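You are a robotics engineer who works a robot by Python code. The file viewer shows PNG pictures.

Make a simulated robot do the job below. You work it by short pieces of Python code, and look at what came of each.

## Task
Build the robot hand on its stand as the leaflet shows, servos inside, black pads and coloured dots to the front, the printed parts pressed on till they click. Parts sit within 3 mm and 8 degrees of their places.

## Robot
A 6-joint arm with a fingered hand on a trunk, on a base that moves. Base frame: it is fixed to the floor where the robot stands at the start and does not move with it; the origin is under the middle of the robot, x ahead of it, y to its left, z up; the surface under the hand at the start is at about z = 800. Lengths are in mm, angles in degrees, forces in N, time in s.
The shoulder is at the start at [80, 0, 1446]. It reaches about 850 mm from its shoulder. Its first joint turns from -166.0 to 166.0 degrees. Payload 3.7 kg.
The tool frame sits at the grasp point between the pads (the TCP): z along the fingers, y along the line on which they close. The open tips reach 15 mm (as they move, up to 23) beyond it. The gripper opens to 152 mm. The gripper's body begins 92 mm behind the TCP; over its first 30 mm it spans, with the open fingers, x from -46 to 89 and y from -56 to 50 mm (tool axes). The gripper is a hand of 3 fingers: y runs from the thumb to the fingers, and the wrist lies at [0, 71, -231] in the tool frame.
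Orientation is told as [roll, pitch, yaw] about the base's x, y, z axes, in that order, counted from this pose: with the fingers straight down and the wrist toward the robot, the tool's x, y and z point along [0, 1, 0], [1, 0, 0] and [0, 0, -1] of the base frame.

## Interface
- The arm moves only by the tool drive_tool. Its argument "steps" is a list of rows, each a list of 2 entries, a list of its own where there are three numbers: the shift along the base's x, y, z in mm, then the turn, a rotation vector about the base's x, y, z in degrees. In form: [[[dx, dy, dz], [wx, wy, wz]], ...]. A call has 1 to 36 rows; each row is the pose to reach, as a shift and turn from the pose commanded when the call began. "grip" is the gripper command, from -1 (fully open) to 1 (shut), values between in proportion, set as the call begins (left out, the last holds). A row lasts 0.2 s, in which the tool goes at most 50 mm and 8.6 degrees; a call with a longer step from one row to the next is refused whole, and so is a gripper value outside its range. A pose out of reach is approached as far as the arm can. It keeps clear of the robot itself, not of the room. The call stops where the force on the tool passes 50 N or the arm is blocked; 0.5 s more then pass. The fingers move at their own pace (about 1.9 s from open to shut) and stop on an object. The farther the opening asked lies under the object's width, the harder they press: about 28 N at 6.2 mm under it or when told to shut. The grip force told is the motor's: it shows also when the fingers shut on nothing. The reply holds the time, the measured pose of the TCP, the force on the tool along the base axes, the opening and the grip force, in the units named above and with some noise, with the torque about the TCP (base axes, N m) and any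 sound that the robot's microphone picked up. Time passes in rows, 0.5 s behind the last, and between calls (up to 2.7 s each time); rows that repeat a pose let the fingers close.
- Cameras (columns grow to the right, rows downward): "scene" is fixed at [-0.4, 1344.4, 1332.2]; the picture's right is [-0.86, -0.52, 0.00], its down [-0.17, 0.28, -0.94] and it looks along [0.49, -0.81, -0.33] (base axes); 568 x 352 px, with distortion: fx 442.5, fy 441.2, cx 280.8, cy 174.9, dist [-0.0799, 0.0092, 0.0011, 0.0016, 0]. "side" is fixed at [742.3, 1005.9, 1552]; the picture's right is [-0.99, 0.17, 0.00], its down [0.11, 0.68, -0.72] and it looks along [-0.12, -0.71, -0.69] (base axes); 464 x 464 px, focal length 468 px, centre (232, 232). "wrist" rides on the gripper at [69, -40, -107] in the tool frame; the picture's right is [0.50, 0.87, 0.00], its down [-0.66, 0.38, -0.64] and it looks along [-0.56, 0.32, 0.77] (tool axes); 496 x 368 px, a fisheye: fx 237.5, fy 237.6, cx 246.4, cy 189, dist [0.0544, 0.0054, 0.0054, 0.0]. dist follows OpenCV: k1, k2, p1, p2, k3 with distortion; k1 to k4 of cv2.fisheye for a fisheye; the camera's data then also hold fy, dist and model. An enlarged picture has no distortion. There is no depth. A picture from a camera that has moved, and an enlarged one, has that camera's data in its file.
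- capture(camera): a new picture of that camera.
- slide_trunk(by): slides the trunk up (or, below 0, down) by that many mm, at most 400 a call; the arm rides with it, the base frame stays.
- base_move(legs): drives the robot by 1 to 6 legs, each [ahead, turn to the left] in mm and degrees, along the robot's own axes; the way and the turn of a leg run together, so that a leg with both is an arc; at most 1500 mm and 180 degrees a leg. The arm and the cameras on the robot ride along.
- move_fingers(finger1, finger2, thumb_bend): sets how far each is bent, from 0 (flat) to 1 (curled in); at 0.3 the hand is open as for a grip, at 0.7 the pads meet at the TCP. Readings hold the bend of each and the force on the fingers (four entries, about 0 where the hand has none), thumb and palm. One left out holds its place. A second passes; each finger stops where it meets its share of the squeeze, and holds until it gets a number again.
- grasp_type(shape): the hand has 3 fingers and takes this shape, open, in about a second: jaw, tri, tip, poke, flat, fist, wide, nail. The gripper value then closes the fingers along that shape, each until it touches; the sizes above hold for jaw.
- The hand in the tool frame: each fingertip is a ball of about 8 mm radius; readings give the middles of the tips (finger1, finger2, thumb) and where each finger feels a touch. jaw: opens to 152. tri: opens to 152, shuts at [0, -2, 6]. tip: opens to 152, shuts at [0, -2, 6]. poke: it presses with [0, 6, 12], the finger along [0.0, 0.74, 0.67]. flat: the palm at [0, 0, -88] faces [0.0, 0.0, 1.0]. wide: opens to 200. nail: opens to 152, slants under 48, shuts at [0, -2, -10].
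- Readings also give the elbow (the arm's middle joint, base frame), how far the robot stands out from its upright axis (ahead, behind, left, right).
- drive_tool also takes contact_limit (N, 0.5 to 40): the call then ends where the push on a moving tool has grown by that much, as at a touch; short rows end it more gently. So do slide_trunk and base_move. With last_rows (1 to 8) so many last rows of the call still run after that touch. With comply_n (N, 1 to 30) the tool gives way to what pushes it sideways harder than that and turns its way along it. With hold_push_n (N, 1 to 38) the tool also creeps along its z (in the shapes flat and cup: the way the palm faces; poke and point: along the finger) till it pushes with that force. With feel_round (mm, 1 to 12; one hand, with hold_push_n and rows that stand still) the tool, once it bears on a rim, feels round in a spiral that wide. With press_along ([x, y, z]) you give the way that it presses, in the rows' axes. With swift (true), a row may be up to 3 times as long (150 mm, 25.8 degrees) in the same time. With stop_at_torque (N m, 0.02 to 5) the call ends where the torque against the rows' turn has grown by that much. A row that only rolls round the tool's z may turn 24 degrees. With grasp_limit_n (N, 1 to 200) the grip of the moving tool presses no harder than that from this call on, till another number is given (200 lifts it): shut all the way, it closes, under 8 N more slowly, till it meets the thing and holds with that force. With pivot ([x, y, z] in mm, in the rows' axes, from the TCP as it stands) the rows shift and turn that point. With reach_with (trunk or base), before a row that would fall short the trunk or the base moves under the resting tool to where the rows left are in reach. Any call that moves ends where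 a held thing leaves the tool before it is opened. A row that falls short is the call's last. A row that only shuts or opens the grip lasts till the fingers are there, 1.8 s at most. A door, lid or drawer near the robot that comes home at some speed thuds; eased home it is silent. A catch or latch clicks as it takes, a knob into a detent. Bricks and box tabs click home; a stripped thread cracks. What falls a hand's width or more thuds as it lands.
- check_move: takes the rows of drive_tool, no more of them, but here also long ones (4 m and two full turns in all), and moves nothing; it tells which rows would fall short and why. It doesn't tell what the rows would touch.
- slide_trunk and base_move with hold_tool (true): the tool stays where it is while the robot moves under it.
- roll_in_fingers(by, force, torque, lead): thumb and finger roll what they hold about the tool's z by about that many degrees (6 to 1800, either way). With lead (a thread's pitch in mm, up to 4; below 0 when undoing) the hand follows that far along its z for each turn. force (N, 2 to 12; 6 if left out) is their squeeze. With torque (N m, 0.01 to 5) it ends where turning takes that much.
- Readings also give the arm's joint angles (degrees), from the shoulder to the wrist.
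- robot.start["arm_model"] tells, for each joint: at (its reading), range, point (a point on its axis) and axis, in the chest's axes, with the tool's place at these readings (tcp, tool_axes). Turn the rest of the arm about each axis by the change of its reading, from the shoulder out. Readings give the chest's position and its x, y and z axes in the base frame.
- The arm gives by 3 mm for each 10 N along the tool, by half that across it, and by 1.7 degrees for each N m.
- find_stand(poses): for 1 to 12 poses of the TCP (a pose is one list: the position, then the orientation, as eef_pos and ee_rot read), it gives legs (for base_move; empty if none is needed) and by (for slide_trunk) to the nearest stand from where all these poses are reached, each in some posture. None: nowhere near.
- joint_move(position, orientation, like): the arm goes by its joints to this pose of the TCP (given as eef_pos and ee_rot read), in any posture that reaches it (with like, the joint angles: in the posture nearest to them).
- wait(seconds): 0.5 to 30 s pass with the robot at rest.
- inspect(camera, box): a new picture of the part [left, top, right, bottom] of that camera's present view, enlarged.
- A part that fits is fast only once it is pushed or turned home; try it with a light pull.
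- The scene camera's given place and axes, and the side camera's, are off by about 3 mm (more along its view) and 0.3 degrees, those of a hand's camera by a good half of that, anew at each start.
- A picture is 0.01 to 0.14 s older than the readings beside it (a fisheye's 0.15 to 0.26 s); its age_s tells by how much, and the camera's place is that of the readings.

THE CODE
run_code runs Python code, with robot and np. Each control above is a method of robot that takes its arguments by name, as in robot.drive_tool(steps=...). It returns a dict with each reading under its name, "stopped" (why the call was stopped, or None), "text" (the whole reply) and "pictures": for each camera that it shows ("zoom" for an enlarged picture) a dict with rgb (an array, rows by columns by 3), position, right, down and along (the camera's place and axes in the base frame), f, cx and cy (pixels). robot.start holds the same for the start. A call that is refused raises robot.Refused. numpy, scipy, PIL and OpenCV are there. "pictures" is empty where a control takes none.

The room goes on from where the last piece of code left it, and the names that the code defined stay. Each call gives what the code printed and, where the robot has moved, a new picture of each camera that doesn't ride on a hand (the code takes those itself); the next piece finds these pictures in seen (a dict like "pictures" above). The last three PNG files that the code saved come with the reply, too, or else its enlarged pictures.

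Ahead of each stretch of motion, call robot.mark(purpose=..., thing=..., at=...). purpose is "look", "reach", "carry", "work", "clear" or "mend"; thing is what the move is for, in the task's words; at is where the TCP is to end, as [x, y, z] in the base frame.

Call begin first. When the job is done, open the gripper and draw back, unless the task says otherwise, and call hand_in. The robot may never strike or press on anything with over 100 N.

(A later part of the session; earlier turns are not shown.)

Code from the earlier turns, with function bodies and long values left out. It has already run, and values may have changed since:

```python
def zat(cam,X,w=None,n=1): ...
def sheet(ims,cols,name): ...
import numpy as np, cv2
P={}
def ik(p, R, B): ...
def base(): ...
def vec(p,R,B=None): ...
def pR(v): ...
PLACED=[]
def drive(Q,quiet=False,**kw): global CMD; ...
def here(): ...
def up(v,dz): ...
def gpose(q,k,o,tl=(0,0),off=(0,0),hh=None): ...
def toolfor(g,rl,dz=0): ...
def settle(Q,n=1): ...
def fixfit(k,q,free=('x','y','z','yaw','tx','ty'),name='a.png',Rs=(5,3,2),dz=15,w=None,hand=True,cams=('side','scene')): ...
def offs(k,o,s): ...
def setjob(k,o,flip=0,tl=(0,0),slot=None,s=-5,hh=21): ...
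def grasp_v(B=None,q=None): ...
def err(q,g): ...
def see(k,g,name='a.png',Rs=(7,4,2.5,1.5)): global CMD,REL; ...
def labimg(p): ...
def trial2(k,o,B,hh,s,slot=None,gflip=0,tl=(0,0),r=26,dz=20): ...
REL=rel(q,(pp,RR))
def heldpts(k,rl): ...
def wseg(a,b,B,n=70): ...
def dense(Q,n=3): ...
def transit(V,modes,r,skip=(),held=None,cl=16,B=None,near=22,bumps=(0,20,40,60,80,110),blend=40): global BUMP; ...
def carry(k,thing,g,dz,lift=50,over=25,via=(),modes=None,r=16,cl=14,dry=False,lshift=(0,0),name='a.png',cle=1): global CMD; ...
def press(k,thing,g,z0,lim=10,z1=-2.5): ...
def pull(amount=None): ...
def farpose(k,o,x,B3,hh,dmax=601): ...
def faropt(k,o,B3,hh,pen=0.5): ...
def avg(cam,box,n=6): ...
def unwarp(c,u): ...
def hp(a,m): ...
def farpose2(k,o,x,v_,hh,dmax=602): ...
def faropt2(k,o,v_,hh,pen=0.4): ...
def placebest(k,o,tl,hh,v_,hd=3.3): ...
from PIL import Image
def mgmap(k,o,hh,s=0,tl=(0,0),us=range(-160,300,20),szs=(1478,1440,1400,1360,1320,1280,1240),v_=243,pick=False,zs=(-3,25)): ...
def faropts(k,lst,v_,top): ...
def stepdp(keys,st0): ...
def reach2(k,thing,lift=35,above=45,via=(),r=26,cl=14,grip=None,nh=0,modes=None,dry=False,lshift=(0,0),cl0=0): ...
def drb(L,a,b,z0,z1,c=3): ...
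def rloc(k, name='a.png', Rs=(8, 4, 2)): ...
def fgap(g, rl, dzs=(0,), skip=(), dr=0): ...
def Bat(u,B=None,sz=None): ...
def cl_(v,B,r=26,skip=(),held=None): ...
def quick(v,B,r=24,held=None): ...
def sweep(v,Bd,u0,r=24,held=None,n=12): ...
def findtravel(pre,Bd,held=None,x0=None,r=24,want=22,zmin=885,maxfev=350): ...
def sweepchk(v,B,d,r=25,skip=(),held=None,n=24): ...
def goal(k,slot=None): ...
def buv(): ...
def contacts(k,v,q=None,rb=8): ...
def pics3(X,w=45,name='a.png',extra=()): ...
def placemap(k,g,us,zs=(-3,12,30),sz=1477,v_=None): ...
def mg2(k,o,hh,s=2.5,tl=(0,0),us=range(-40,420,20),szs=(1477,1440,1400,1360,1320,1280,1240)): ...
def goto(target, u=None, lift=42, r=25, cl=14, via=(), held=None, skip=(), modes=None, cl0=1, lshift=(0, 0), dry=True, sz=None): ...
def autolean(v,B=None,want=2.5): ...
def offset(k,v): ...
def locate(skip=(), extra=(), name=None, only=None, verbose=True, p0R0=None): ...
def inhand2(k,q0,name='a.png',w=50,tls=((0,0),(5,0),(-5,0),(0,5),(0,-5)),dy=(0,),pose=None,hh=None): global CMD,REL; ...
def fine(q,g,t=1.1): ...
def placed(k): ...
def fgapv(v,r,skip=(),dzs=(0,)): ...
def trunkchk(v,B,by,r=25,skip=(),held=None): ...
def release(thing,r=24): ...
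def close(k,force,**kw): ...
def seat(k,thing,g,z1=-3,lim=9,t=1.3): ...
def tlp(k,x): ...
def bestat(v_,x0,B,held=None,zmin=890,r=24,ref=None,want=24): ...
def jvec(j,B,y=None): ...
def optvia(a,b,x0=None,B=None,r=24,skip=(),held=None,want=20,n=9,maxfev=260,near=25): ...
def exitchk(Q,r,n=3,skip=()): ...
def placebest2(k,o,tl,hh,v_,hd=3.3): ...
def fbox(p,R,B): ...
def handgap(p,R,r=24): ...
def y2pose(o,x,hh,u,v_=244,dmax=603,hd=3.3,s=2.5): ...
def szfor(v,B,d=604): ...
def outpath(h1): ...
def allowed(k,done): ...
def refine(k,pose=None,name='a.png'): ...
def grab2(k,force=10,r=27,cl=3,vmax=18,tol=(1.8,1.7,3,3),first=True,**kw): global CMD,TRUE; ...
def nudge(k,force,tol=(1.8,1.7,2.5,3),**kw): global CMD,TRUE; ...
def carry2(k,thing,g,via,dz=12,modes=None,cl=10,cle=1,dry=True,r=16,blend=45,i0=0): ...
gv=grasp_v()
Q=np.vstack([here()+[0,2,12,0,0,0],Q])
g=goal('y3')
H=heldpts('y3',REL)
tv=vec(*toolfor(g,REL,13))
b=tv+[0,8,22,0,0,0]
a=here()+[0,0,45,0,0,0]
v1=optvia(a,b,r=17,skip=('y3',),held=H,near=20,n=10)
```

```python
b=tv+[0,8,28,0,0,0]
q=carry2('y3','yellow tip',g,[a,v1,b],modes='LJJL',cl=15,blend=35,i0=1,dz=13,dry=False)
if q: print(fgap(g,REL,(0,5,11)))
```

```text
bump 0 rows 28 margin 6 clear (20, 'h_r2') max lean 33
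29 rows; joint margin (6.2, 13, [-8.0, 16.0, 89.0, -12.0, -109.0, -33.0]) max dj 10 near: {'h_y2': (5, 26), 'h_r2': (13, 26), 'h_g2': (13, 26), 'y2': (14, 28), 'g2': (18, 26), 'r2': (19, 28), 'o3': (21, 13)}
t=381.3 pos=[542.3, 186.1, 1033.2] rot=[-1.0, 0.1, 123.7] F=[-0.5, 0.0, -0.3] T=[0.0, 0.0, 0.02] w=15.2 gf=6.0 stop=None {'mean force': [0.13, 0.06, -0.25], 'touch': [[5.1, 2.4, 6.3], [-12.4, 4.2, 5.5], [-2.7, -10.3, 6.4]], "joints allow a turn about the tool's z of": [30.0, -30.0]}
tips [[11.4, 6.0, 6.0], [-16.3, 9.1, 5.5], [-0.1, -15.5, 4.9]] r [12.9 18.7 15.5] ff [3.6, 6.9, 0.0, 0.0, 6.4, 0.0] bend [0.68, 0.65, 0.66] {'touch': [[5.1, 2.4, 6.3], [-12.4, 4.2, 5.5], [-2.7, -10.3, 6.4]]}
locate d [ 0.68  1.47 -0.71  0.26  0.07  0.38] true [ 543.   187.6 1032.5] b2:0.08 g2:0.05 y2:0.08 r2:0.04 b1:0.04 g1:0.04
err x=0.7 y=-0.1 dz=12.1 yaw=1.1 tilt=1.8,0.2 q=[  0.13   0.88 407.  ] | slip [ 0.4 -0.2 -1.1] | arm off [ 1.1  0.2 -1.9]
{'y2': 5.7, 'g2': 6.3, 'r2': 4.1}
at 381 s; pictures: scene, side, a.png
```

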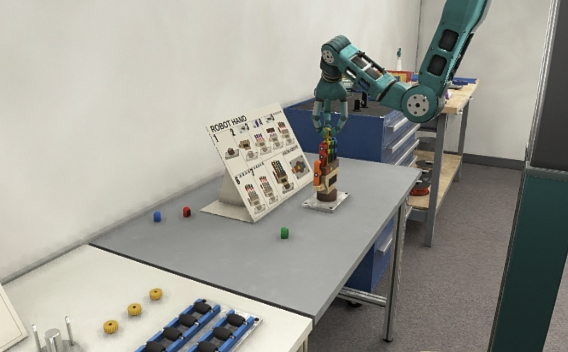

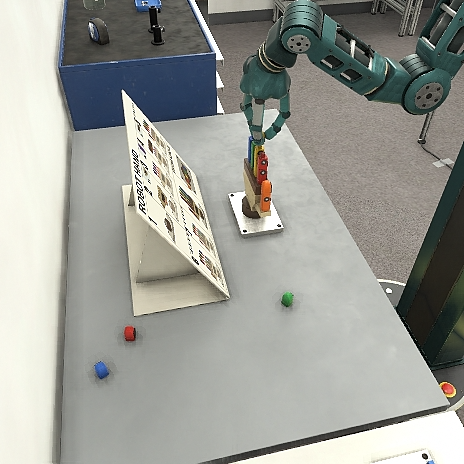

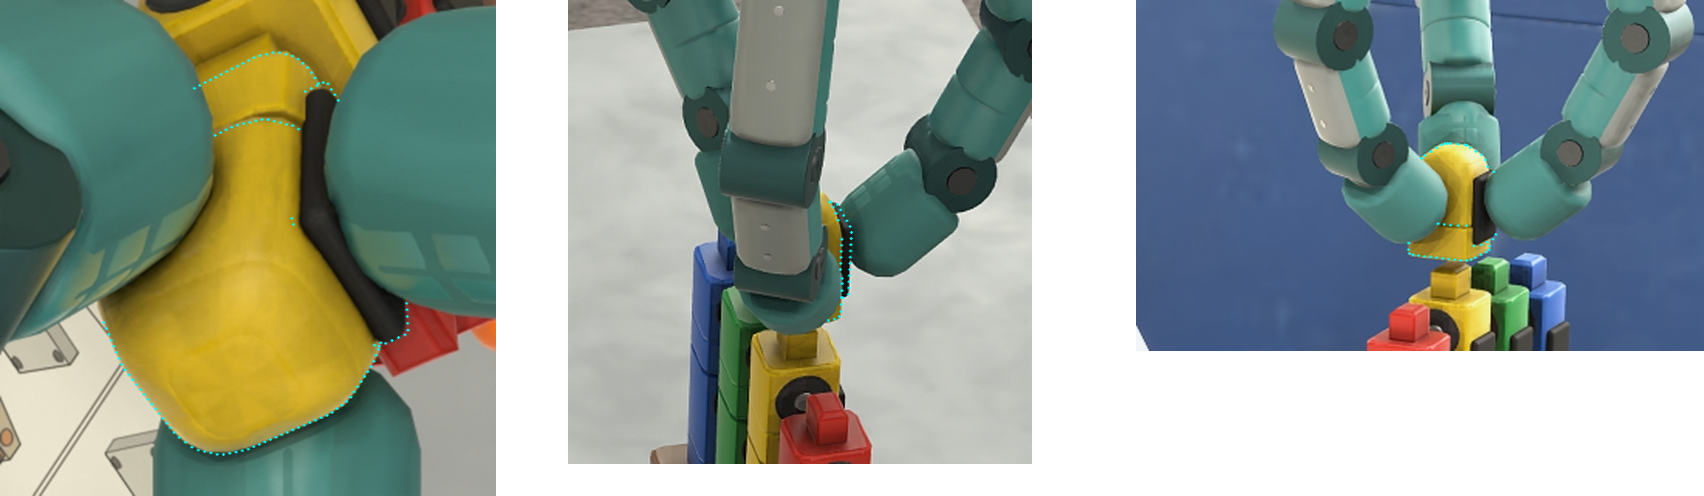

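```python
def home(k,thing,g,q,lim=14,z1=-3.8):
    r=press(k,thing,g,min(10,q['z']-g['z']),lim=lim,z1=z1)
    if r is None: return q
    q=see(k,g)
    if r.get('heard'): pull()
    return q
q=home('y3','yellow tip',g,q)
```

```text
press: [541.9, 187.3, 1021.7] F [-0.3, -0.2, 6.9] heard snap stop  seat tcp [ 542.2  188.4 1020.4]
tips [[9.8, 5.9, 4.9], [-16.7, 8.7, 5.1], [0.1, -15.0, 6.1]] r [11.4 18.8 15. ] ff [6.6, 10.1, 0.0, 0.0, 10.2, 0.0] bend [0.69, 0.65, 0.66] {'touch': [[4.5, 3.4, 5.3], [-12.6, 5.0, 5.3], [-3.4, -10.3, 6.1]]}
locate d [-0.05  0.65  0.43  0.32  0.01  0.29] true [ 541.8  188.  1022.1] g2:0.04 b2:0.05 y2:0.06 r2:0.08 b1:0.03 g1:0.03
err x=-0.3 y=-1.7 dz=1.9 yaw=0.7 tilt=-6.4,1.8 q=[  0.22   0.9  379.  ] | slip [ 0.8 -1.  -0.1] | arm off [-0.3 -0.5  5.5]
pull: cmd +5.1 moved 0.7 F [-0.4, -0.1, -1.8] mean [0.17, -0.27, -1.13] heard None
at 385 s; pictures: scene, side, a.png
```

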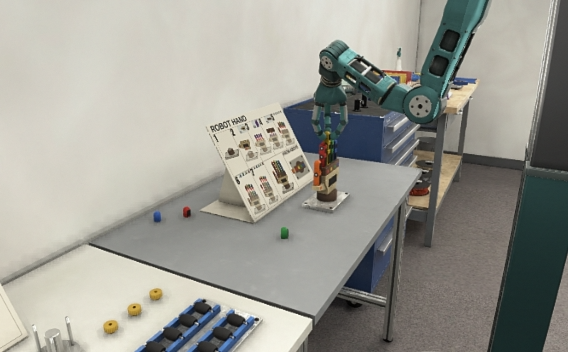

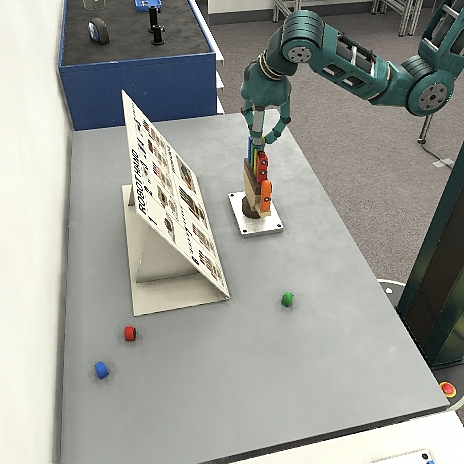

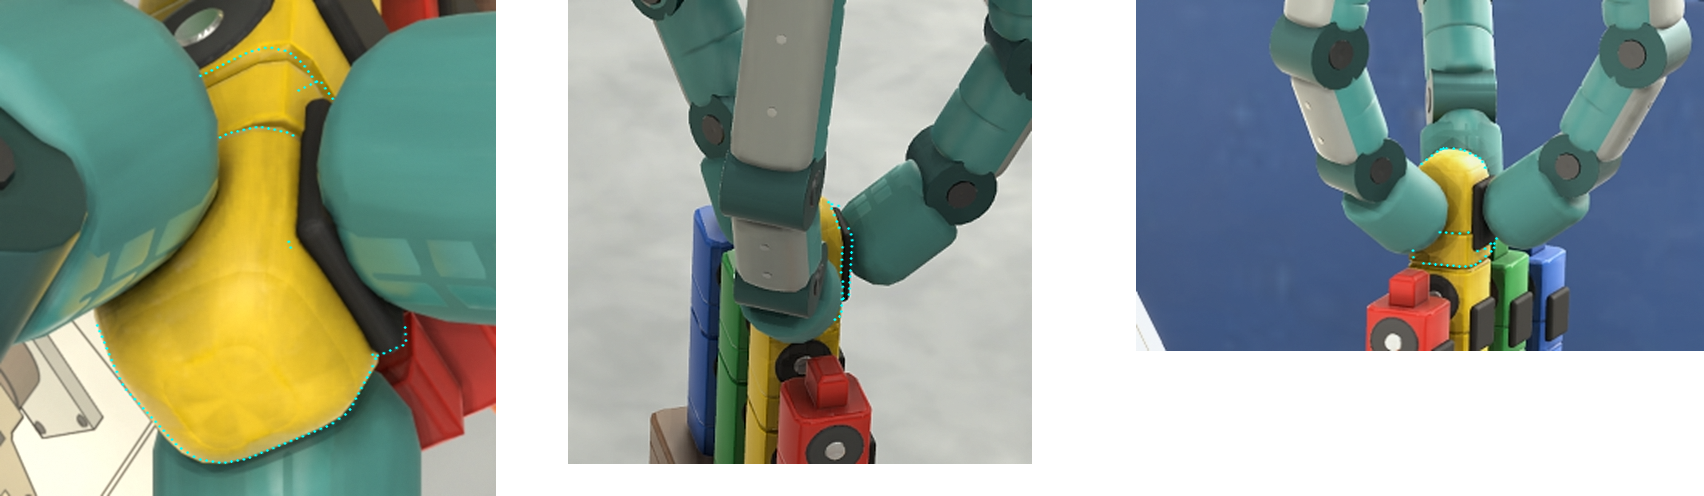

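```python
r=pull(2.2)
X=np.array([g['x'],g['y'],g['z']+6]); ims=[zat('scene',X,w=24,n=3)['rgb'],robot.inspect(camera='wrist',box=[205,140,295,230])['pictures']['zoom']['rgb']]
sheet(ims,2,'c.png')
```

```text
pull: cmd +2.2 moved 0.9 F [0.2, 0.1, -4.4] mean [-1.35, -0.18, -4.49] heard None
at 386 s; pictures: scene, side, c.png
```

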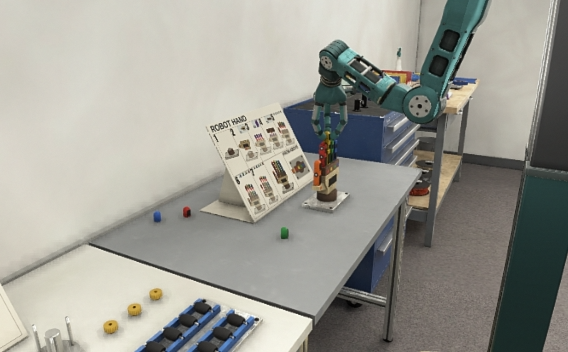

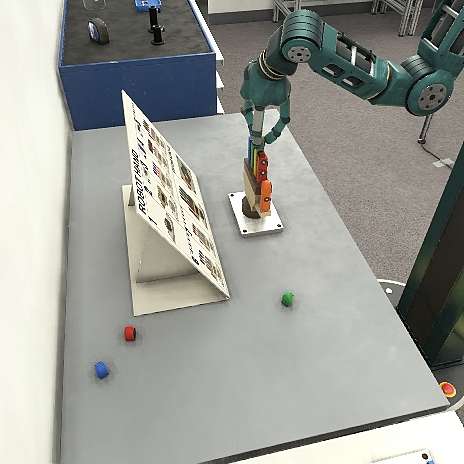

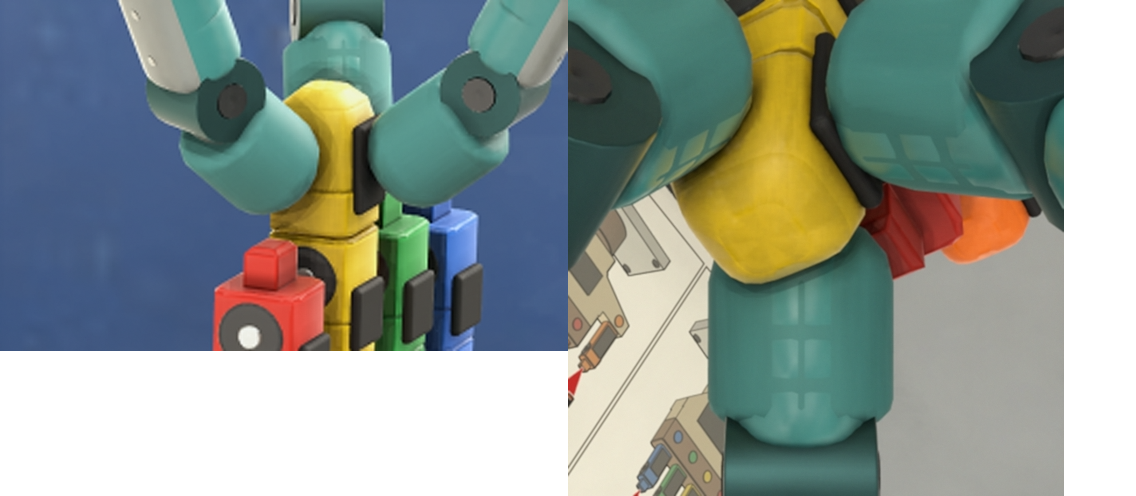

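```python
placed('y3'); B=base()
setjob('g3',-90,0,(0,0),None,s=4.3,hh=16.5); gv=grasp_v(); print(gv,trial2('g3',-90,B,16.5,4.3))
p,R=gpose(goal('g3'),'g3',-90,(0,0),offs('g3',-90,4.3),16.5); print('place',[(r,fgapv(vec(p,R),r,('g3',),(0,6,12,20))) for r in (15,18,24)],[round(ik(p+[0,0,z],R,B)['mg']) for z in (-3,12,25)])
Q,d,ok=goto(up(gv,48),None,lift=34,r=27,via=[[540,300,1035,126,0,0]],modes='LWW',cl=12); print(Q.round()); Q=np.vstack([here()+[0,0,12,0,0,0],Q]); exitchk(Q,27,6)
Image.new('RGB',(8,8)).save('e.png')
```

```text
[539.48 448.67 822.61 126.43   0.    -0.  ] g3 o=-90 pick yaw 126 mg 13 near 78 leaf | place yaw 93 mg 6 col 151
place [(15, {'y2': 10.2, 'g2': 5.6, 'b2': 5.5, 'y3': 5.8}), (18, {'y2': 10.5, 'g2': 7.8, 'b2': 5.6, 'y3': 6.1}), (24, {'y2': 12.2, 'g2': 12.8, 'b2': 5.8, 'y3': 8.0})] [9, 7, 5]
bump 0 rows 11 margin 12 clear (12, 'y3') max lean 2
10 rows; joint margin (11.9, 1, [-8.0, 12.0, 113.0, -38.0, -103.0, -130.0]) max dj 10 near: {'y3': (13, 0)}
ok True drive 0 end [539. 449. 871. 126.   0.   0.]
[[ 542.  189. 1051.  123.   -1.   -1.]
 [ 541.  226. 1054.  124.   -1.   -1.]
 [ 541.  264. 1044.  125.   -0.   -0.]
 [ 540.  299. 1029.  126.   -0.   -0.]
 [ 540.  329. 1003.  126.    0.    0.]
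 [ 540.  355.  974.  126.    0.    0.]
 [ 540.  382.  945.  126.    0.    0.]
 [ 540.  408.  916.  126.    0.    0.]
 [ 540.  430.  891.  126.    0.    0.]
 [ 539.  443.  876.  126.    0.    0.]
 [ 539.  449.  871.  126.    0.   -0.]]
exit gaps {'r2': 13.3, 'y2': 17.3, 'g2': 15.2, 'y3': 6.5}
at 386 s; pictures: scene, side, e.png
```

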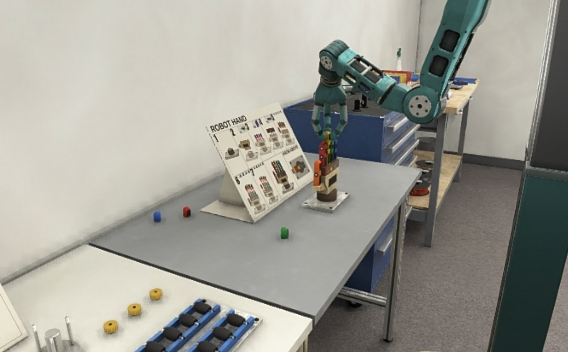

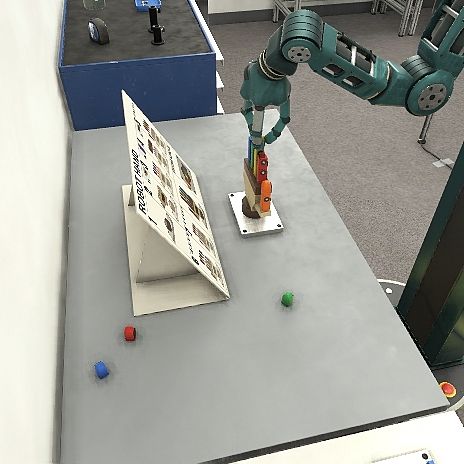

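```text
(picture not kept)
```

```python
Q,d,ok=goto(up(gv,48),None,lift=40,r=27,via=[[540,300,1040,126,0,0]],modes='LWW',cl=12); Q=np.vstack([here()+[0,0,14,0,0,0],Q])
if ok and release('yellow tip',27):
    robot.mark(purpose='reach',thing='green tip',at=gv[:3].round().tolist())
    r=drive(settle(Q,2))
    if not r['stopped']:
        q=fixfit('y3',P['y3'],name='b.png',w=50,dz=8); print(err(q,goal('y3')))
        pp,RR,L=locate(); q=refine('g3',(pp,RR))
```

```text
bump 0 rows 11 margin 11 clear (17, 'y3') max lean 2
10 rows; joint margin (11.0, 1, [-8.0, 13.0, 114.0, -38.0, -104.0, -131.0]) max dj 10 near: {'y3': (20, 0)}
ok True drive 0 end [539. 449. 871. 126.   0.   0.]
tips [[22.5, 13.3, 5.6], [-24.4, 14.8, 5.7], [-0.2, -27.1, 6.0]] r [26.1 28.5 27.1] ff [0.1, 0.0, 0.0, 0.0, 0.1, 0.0] bend [0.61, 0.6, 0.61] {}
t=391.0 pos=[538.8, 449.2, 867.3] rot=[0.5, 0.1, 126.0] F=[-1.4, -0.3, 0.1] T=[0.01, -0.02, -0.01] w=36.7 gf=0.2 stop=None {'mean force': [0.06, 0.26, 0.0], "joints allow a turn about the tool's z of": [50.0, -70.0]}
err x=0.1 y=-0.1 dz=0.9 yaw=1.3 tilt=-1.7,0.7 q=[  0.23   0.78 327.  ]
locate d [ 0.22  0.91 -2.22  0.11  0.04  0.02] true [539.  450.1 865.1] g3:0.07
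29 err x=-0.1 y=-0.1 dz=0.3 yaw=-0.2 tilt=0.0,0.0 q=[  0.15   0.99 357.  ]
29 err x=-0.1 y=-0.1 dz=0.3 yaw=-0.2 tilt=0.0,0.0 q=[  0.15   0.99 357.  ]
29 err x=-0.1 y=-0.1 dz=0.3 yaw=-0.2 tilt=0.0,0.0 q=[  0.14   0.99 357.  ]
at 391 s; pictures: scene, side, b.png, a.png
```

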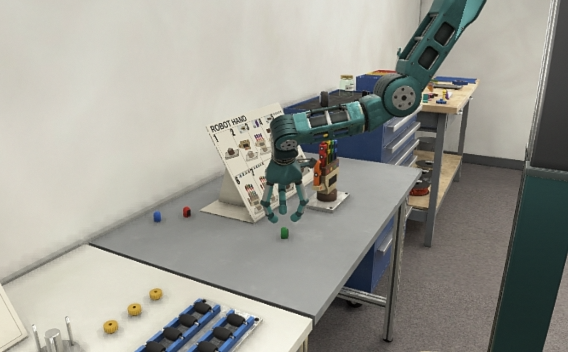

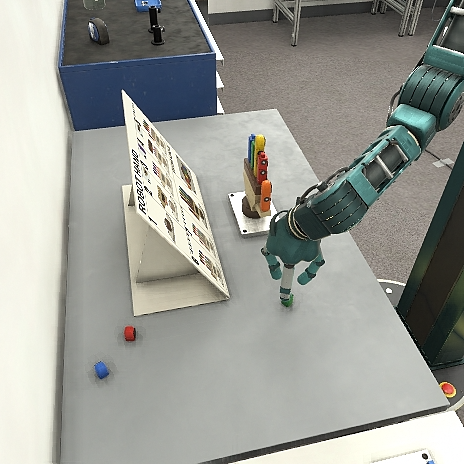

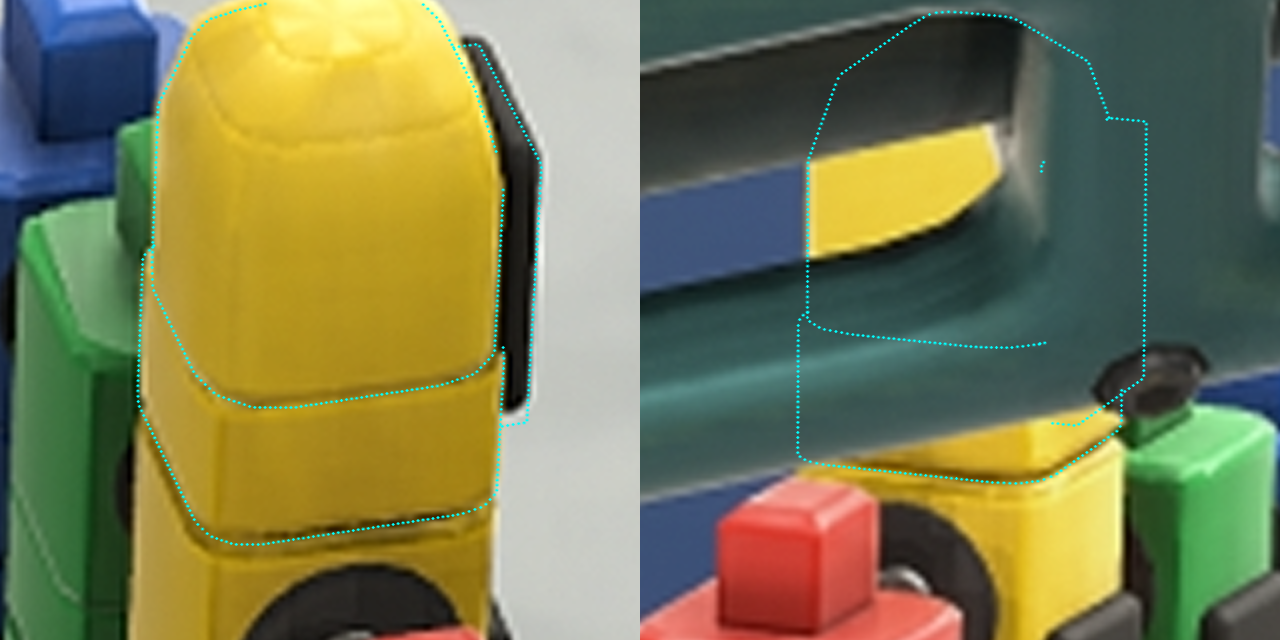

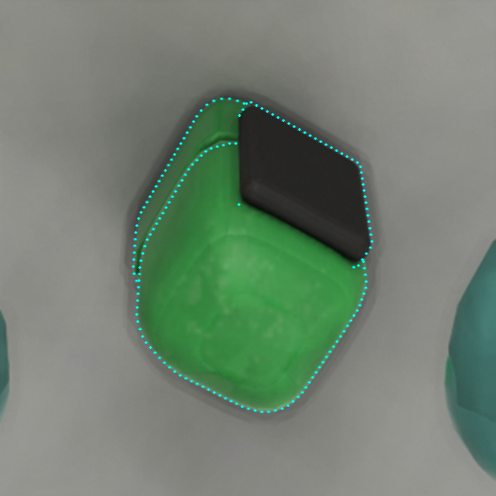

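```python
import inspect as _I
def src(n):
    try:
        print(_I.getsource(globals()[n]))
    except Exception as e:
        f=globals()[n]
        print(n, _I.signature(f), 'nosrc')
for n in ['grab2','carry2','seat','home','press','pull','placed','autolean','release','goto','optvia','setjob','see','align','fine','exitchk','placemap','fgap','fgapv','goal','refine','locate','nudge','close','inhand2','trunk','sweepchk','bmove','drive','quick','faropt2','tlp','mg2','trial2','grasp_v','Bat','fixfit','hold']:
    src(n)
from PIL import Image
Image.new('RGB',(8,8)).save('d.png')
```

```text
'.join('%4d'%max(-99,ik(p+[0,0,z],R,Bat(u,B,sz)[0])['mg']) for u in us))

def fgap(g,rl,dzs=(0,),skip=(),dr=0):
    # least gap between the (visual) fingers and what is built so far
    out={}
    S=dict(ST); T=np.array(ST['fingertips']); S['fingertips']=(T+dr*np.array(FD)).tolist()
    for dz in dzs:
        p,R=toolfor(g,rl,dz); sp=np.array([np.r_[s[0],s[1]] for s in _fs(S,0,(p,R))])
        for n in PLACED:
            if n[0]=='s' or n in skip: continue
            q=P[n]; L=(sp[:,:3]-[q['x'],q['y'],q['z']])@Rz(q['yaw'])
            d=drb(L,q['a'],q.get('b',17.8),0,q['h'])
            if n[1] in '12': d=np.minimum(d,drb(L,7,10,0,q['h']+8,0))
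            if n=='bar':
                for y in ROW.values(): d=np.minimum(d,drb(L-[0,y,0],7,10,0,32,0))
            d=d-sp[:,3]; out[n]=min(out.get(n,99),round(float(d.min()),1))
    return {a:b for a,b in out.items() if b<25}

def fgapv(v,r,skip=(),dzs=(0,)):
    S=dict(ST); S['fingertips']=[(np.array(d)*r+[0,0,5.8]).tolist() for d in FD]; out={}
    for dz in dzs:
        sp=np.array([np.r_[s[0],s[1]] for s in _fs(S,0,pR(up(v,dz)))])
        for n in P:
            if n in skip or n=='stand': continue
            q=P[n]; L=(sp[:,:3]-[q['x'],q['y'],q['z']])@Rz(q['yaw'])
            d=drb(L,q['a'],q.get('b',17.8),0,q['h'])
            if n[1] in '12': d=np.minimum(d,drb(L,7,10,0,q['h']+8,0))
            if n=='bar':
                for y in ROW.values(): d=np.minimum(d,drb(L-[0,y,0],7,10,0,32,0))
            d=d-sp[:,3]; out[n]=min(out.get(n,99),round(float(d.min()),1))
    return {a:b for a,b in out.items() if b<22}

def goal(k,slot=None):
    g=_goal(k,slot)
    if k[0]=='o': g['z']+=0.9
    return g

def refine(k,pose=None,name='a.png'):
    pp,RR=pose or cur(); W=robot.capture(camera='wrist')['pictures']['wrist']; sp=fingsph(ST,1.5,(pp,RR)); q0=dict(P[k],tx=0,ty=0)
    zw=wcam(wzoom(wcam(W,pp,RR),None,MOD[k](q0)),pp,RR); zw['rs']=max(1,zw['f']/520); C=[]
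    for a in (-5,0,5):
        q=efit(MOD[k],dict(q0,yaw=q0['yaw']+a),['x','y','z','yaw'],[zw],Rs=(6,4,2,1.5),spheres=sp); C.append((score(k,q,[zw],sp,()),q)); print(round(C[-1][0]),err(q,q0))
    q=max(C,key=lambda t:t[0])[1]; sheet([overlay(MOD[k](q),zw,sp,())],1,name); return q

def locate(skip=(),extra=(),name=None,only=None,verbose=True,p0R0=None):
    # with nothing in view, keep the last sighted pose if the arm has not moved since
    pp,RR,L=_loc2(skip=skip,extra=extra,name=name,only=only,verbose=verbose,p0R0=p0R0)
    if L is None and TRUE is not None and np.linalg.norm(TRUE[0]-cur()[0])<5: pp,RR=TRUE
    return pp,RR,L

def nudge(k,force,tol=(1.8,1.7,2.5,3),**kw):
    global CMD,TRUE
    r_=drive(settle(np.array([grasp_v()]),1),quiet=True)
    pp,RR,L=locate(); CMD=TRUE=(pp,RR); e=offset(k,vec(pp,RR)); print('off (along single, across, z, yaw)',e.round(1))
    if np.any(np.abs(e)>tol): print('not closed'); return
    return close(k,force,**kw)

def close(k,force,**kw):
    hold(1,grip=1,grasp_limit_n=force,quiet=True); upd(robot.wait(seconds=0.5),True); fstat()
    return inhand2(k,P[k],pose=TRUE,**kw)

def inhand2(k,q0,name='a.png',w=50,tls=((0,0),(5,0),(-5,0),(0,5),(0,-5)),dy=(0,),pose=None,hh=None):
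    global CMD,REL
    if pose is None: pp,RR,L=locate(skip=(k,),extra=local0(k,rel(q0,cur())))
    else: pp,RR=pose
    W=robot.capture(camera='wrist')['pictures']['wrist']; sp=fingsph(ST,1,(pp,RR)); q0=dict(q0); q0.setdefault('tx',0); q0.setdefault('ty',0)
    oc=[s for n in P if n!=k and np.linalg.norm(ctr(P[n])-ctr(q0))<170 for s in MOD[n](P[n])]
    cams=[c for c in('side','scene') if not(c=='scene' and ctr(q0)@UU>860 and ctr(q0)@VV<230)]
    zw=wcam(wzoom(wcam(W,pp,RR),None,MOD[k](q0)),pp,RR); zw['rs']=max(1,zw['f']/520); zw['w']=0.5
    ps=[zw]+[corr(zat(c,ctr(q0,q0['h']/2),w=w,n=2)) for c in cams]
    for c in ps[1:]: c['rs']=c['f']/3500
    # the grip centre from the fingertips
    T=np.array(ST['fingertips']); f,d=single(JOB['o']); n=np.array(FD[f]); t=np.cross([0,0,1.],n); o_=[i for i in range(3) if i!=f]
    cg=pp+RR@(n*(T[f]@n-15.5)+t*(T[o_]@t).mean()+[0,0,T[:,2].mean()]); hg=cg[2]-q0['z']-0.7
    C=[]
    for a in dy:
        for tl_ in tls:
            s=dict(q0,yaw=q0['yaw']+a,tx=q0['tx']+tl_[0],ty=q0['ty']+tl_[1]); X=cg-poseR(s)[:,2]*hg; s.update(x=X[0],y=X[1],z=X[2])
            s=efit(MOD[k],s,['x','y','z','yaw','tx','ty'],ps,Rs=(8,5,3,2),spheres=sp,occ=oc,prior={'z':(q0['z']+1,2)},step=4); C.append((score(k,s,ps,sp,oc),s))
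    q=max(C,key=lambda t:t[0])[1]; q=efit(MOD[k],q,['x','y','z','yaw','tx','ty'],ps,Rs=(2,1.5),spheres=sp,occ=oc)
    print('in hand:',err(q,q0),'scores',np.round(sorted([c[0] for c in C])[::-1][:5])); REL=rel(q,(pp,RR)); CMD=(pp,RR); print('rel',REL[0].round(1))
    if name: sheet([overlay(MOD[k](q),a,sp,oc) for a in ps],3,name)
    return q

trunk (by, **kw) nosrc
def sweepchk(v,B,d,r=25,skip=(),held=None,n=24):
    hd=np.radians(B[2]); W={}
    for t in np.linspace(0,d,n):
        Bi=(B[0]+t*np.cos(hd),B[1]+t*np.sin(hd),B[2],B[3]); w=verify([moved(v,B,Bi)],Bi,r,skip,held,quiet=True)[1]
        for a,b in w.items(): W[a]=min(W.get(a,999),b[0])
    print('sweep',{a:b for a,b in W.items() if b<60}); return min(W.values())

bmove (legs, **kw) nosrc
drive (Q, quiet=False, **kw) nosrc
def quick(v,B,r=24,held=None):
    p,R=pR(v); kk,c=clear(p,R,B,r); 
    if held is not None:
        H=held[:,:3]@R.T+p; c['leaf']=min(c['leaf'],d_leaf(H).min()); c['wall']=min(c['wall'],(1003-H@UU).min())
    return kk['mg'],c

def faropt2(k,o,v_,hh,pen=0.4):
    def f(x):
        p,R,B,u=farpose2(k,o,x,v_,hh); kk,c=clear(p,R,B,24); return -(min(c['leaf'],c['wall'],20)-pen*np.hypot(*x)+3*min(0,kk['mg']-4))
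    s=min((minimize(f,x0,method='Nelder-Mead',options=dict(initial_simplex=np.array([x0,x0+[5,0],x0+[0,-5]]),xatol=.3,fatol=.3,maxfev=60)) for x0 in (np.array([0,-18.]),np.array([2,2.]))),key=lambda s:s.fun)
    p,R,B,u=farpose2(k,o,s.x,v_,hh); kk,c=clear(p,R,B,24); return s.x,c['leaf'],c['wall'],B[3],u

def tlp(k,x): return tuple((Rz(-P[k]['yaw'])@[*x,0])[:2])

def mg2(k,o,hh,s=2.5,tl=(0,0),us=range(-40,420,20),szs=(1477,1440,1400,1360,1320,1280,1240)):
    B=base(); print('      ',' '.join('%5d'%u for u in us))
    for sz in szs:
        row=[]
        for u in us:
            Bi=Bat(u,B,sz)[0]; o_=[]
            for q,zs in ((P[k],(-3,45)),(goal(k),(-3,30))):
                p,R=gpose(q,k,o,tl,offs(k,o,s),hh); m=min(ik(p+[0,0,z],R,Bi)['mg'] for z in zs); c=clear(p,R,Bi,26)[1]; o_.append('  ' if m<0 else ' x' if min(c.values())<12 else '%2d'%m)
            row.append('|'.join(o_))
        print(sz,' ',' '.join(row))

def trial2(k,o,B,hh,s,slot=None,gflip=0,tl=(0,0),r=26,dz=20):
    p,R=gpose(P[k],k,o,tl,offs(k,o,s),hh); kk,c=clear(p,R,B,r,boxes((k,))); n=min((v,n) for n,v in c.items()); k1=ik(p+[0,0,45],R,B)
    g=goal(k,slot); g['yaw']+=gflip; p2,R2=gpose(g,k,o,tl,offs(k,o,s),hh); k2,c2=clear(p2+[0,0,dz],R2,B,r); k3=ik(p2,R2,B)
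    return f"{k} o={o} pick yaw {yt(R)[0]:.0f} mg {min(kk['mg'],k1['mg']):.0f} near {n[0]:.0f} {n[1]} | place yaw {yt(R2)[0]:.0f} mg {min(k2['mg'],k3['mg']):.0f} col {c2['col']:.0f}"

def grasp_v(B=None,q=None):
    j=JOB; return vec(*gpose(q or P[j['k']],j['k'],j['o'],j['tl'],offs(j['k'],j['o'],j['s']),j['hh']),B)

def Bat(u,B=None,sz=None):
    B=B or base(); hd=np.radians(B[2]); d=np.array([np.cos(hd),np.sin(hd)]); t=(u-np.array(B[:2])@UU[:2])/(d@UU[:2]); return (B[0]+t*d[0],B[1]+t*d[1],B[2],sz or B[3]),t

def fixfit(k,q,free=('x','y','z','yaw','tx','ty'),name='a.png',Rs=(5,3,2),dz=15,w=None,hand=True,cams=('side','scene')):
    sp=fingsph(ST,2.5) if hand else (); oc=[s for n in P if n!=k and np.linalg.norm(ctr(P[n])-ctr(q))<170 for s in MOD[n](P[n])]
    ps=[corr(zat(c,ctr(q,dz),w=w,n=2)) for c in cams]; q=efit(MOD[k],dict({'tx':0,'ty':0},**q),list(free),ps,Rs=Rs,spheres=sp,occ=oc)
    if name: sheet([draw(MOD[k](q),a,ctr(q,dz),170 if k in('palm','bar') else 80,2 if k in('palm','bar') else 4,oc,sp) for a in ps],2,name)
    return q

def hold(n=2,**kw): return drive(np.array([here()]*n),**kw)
at 391 s; pictures: d.png
```

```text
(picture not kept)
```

```python
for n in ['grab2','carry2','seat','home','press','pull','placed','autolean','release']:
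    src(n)
Image.new('RGB',(8,8)).save('d.png')
```

```text
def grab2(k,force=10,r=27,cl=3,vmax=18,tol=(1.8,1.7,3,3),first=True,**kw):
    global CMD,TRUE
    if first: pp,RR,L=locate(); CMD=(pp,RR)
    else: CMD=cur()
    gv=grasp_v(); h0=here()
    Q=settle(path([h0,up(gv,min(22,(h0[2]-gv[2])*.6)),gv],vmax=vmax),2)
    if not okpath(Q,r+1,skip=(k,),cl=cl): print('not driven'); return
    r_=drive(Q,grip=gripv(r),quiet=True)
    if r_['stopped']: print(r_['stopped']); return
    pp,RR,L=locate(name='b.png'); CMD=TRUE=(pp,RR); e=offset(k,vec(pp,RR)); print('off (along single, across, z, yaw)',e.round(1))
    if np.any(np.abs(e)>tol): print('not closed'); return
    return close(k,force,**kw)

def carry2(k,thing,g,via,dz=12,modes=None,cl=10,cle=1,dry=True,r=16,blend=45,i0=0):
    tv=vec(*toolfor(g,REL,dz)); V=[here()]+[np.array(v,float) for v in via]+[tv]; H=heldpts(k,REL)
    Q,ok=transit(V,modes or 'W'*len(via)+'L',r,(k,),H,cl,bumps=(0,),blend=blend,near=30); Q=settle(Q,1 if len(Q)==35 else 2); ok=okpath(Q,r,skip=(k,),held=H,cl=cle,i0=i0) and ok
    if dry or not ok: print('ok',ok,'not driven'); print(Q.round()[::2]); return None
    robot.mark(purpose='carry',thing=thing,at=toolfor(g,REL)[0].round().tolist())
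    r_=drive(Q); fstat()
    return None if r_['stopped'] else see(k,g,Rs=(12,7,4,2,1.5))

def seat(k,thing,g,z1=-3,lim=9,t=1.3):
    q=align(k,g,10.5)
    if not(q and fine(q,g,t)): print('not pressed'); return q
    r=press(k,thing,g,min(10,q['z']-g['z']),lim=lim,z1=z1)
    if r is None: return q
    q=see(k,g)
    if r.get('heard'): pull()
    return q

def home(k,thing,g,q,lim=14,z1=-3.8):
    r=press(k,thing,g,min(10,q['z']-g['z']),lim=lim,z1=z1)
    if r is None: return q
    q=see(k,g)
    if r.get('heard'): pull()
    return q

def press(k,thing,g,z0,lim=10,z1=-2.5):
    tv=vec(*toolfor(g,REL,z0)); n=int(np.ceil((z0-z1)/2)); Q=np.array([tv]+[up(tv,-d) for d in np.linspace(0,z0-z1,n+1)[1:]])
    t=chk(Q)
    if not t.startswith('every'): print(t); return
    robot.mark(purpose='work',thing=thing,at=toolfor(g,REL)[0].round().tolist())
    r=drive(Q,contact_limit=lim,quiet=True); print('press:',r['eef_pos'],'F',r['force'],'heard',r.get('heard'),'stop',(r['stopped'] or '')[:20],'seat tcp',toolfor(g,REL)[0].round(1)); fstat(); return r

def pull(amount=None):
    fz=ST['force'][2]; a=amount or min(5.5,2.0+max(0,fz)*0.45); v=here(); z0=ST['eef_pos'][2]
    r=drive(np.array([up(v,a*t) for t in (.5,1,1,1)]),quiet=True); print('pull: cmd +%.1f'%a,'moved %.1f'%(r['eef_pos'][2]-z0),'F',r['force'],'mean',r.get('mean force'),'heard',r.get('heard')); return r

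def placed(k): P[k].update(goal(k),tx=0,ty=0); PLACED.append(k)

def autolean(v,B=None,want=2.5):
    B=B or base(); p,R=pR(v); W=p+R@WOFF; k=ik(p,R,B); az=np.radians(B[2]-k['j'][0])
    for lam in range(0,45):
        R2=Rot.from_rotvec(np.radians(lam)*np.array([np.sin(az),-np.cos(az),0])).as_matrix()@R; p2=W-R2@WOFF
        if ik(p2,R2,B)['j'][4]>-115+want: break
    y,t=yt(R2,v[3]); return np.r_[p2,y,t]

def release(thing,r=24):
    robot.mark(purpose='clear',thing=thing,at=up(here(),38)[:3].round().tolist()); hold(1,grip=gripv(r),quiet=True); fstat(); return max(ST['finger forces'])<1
at 391 s; pictures: d.png
```

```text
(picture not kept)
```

```python
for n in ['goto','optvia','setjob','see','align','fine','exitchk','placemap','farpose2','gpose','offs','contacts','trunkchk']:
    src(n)
Image.new('RGB',(8,8)).save('d.png')
```

```text
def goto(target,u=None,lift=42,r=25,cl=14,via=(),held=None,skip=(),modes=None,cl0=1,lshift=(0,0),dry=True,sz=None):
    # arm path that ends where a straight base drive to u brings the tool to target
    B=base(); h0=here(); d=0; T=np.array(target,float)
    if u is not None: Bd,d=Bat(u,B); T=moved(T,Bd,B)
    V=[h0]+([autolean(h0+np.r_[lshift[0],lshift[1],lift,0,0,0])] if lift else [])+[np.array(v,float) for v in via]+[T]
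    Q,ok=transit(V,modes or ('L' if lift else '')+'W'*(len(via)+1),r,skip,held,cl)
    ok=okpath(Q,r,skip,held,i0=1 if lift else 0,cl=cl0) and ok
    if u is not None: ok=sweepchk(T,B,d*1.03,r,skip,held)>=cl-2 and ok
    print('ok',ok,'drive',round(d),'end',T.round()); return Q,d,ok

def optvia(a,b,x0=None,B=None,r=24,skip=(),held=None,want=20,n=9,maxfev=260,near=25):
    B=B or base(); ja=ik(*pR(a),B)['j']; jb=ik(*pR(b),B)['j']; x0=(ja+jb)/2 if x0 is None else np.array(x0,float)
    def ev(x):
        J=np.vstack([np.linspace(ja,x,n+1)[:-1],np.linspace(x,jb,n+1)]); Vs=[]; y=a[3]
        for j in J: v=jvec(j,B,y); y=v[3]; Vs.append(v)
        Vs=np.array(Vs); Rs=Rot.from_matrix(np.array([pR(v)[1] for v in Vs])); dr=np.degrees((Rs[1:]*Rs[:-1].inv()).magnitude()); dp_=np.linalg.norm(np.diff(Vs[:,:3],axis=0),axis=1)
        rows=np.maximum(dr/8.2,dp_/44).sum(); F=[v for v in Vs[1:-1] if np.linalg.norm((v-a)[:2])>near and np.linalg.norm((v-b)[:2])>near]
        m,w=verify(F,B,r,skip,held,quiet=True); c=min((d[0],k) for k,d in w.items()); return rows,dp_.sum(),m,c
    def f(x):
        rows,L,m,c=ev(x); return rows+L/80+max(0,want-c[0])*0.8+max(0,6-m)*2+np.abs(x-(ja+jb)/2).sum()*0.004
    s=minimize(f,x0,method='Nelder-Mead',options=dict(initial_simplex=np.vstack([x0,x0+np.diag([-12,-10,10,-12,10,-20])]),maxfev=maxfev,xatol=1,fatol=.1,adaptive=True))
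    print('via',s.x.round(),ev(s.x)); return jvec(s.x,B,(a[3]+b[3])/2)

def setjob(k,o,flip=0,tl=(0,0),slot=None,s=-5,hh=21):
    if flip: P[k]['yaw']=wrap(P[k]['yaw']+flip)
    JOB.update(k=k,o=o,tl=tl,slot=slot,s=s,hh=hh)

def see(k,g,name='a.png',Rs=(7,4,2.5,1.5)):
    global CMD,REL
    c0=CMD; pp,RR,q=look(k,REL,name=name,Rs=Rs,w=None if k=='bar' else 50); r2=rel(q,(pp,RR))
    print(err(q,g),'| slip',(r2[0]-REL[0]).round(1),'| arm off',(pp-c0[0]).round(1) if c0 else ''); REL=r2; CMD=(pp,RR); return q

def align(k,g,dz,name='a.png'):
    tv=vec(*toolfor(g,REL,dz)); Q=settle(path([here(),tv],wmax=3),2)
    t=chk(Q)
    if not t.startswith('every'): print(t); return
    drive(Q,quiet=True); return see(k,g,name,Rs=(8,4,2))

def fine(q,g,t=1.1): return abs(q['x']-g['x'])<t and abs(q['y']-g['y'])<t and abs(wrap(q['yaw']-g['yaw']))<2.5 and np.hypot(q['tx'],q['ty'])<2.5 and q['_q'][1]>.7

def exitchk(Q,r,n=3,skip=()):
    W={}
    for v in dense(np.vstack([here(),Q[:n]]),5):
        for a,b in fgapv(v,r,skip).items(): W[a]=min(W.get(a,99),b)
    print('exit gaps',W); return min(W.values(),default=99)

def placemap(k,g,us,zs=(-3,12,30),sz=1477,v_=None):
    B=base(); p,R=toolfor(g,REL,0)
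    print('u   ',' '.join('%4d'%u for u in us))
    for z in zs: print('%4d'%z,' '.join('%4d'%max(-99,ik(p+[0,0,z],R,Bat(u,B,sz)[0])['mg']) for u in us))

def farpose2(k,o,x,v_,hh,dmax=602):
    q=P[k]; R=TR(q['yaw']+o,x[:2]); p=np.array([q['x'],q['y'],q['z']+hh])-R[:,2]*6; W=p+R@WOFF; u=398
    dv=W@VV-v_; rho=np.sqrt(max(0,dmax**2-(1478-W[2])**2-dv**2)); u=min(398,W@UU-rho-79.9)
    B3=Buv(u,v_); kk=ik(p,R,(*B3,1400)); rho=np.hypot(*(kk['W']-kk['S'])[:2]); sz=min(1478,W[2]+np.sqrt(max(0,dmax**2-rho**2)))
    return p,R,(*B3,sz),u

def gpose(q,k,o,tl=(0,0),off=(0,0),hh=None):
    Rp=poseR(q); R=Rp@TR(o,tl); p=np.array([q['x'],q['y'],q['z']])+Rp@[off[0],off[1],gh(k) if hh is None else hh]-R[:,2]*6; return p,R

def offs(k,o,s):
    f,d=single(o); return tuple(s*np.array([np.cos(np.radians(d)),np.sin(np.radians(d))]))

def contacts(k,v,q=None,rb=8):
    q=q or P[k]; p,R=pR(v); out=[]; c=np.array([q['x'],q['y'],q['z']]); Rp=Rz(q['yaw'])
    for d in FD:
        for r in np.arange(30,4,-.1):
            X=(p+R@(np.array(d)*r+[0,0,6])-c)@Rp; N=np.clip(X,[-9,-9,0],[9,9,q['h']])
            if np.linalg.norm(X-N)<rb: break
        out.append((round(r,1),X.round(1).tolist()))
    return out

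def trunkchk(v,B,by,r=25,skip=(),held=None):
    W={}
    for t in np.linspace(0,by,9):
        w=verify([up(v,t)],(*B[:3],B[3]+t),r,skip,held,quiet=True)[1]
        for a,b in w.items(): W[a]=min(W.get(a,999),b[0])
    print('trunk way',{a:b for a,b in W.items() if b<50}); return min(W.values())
at 391 s; pictures: d.png
```

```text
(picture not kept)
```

```python
robot.mark(purpose='reach',thing='green tip',at=grasp_v()[:3].round().tolist())
q=grab2('g3',9,r=27,tol=(1.5,1.6,2.3,3))
```

```text
locate d [ 0.23  0.89 -2.2   0.12  0.05  0.02] true [539.  450.1 865.1] g3:0.08
7 rows; joint margin (12.4, 4, [-34.0, 28.0, 37.0, -43.0, -72.0, -73.0]) max dj 6 near: {}
locate d [-0.08  2.35 -0.96  0.05  0.03  0.01] true [540.5 448.3 824.8] g3:0.03
off (along single, across, z, yaw) [ 0.9  0.6  2.2 -0.3]
tips [[15.8, 9.1, 7.0], [-15.3, 8.9, 6.3], [-0.3, -9.7, 5.2]] r [18.2 17.7  9.7] ff [9.0, 9.2, 0.0, 0.0, 6.2, 0.1] bend [0.64, 0.65, 0.68] {'touch': [[10.9, 9.4, 6.6], [-9.0, 7.7, 5.7], [-0.5, -3.8, 5.4]]}
in hand: err x=1.0 y=-0.1 dz=0.8 yaw=-1.8 tilt=-3.6,-2.4 q=[  0.2   0.9 424. ] scores [45. 45. 45. 45. 44.]
rel [-0.1  4.6 23.9]
at 395 s; pictures: scene, side, b.png, a.png
```

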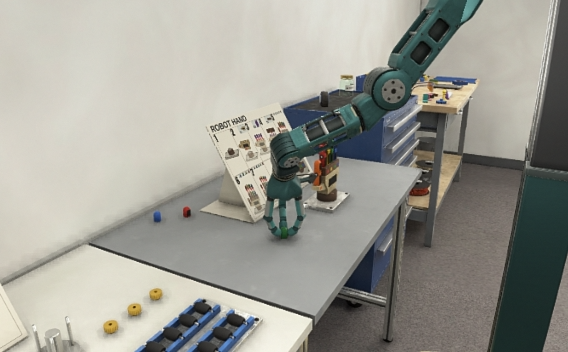

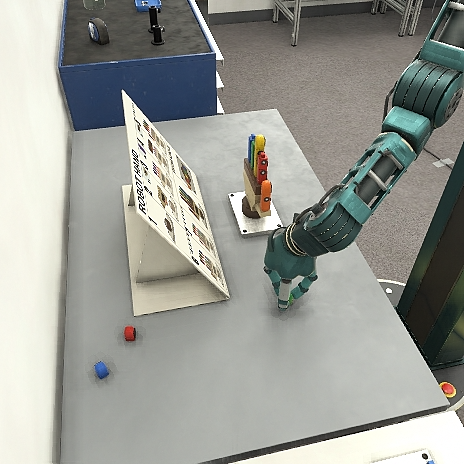

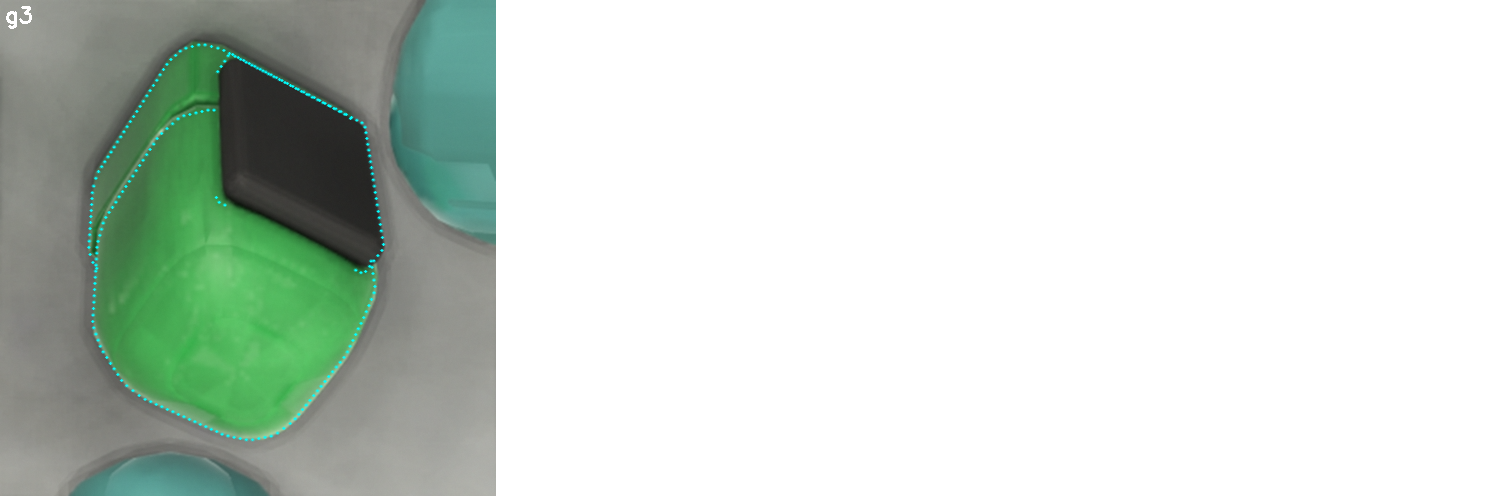

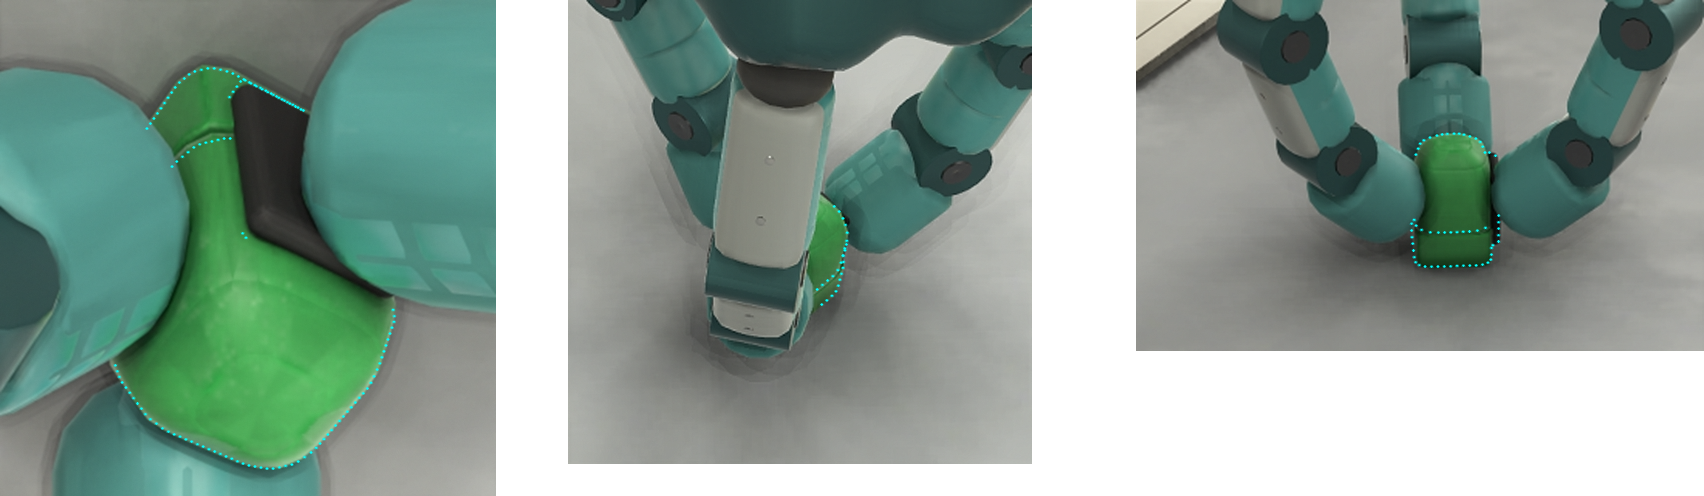

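```python
g=goal('g3'); H=heldpts('g3',REL); TRUE=None
print(g); tv=vec(*toolfor(g,REL,12)); print('tv',tv.round(1),'here',here().round(1))
placemap('g3',g,[40,60,80,99,120])
print(fgap(g,REL,(0,6,12)))
print({n:(round(P[n]['x']),round(P[n]['y']),round(P[n]['z']+P[n]['h'])) for n in PLACED if n[0]!='s'})
for z in (-4,0,12,22,30): print(z, ik(*toolfor(g,REL,z),base())['j'].round(), round(ik(*toolfor(g,REL,z),base())['mg']))
Image.new('RGB',(8,8)).save('d.png')
```

```text
{'x': np.float64(547.7341059011857), 'y': np.float64(162.4095644040875), 'z': np.float64(994.4), 'yaw': 183.05}
tv [ 548.1  156.1 1029.9   94.6    4.1    0.1] here [540.5 448.3 824.8 126.1  -0.2  -0.1]
u      40   60   80   99  120
  -3   13   11   10    9    8
  12   11    9    8    7    6
  30    8    6    5    4    3
{'y2': 12.0, 'g2': 7.7, 'b2': 6.4, 'y3': 6.8}
{'palm': (547, 176, 904), 'bar': (547, 176, 928), 'o1': (543, 253, 924), 'g1': (548, 162, 968), 'y1': (546, 189, 973), 'b1': (549, 135, 963), 'r1': (545, 216, 968), 'y2': (546, 189, 999), 'g2': (548, 162, 994), 'b2': (549, 135, 989), 'r2': (545, 216, 994), 'o3': (543, 253, 956), 'y3': (546, 189, 1027)}
-4 [  10.   17.  100.  -37. -105. -115.] 10
0 [  10.   17.  101.  -37. -106. -116.] 9
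12 [  10.   18.  103.  -37. -108. -117.] 7
22 [  10.   18.  104.  -38. -109. -118.] 6
30 [  10.   19.  105.  -38. -111. -119.] 4
at 395 s; pictures: d.png
```

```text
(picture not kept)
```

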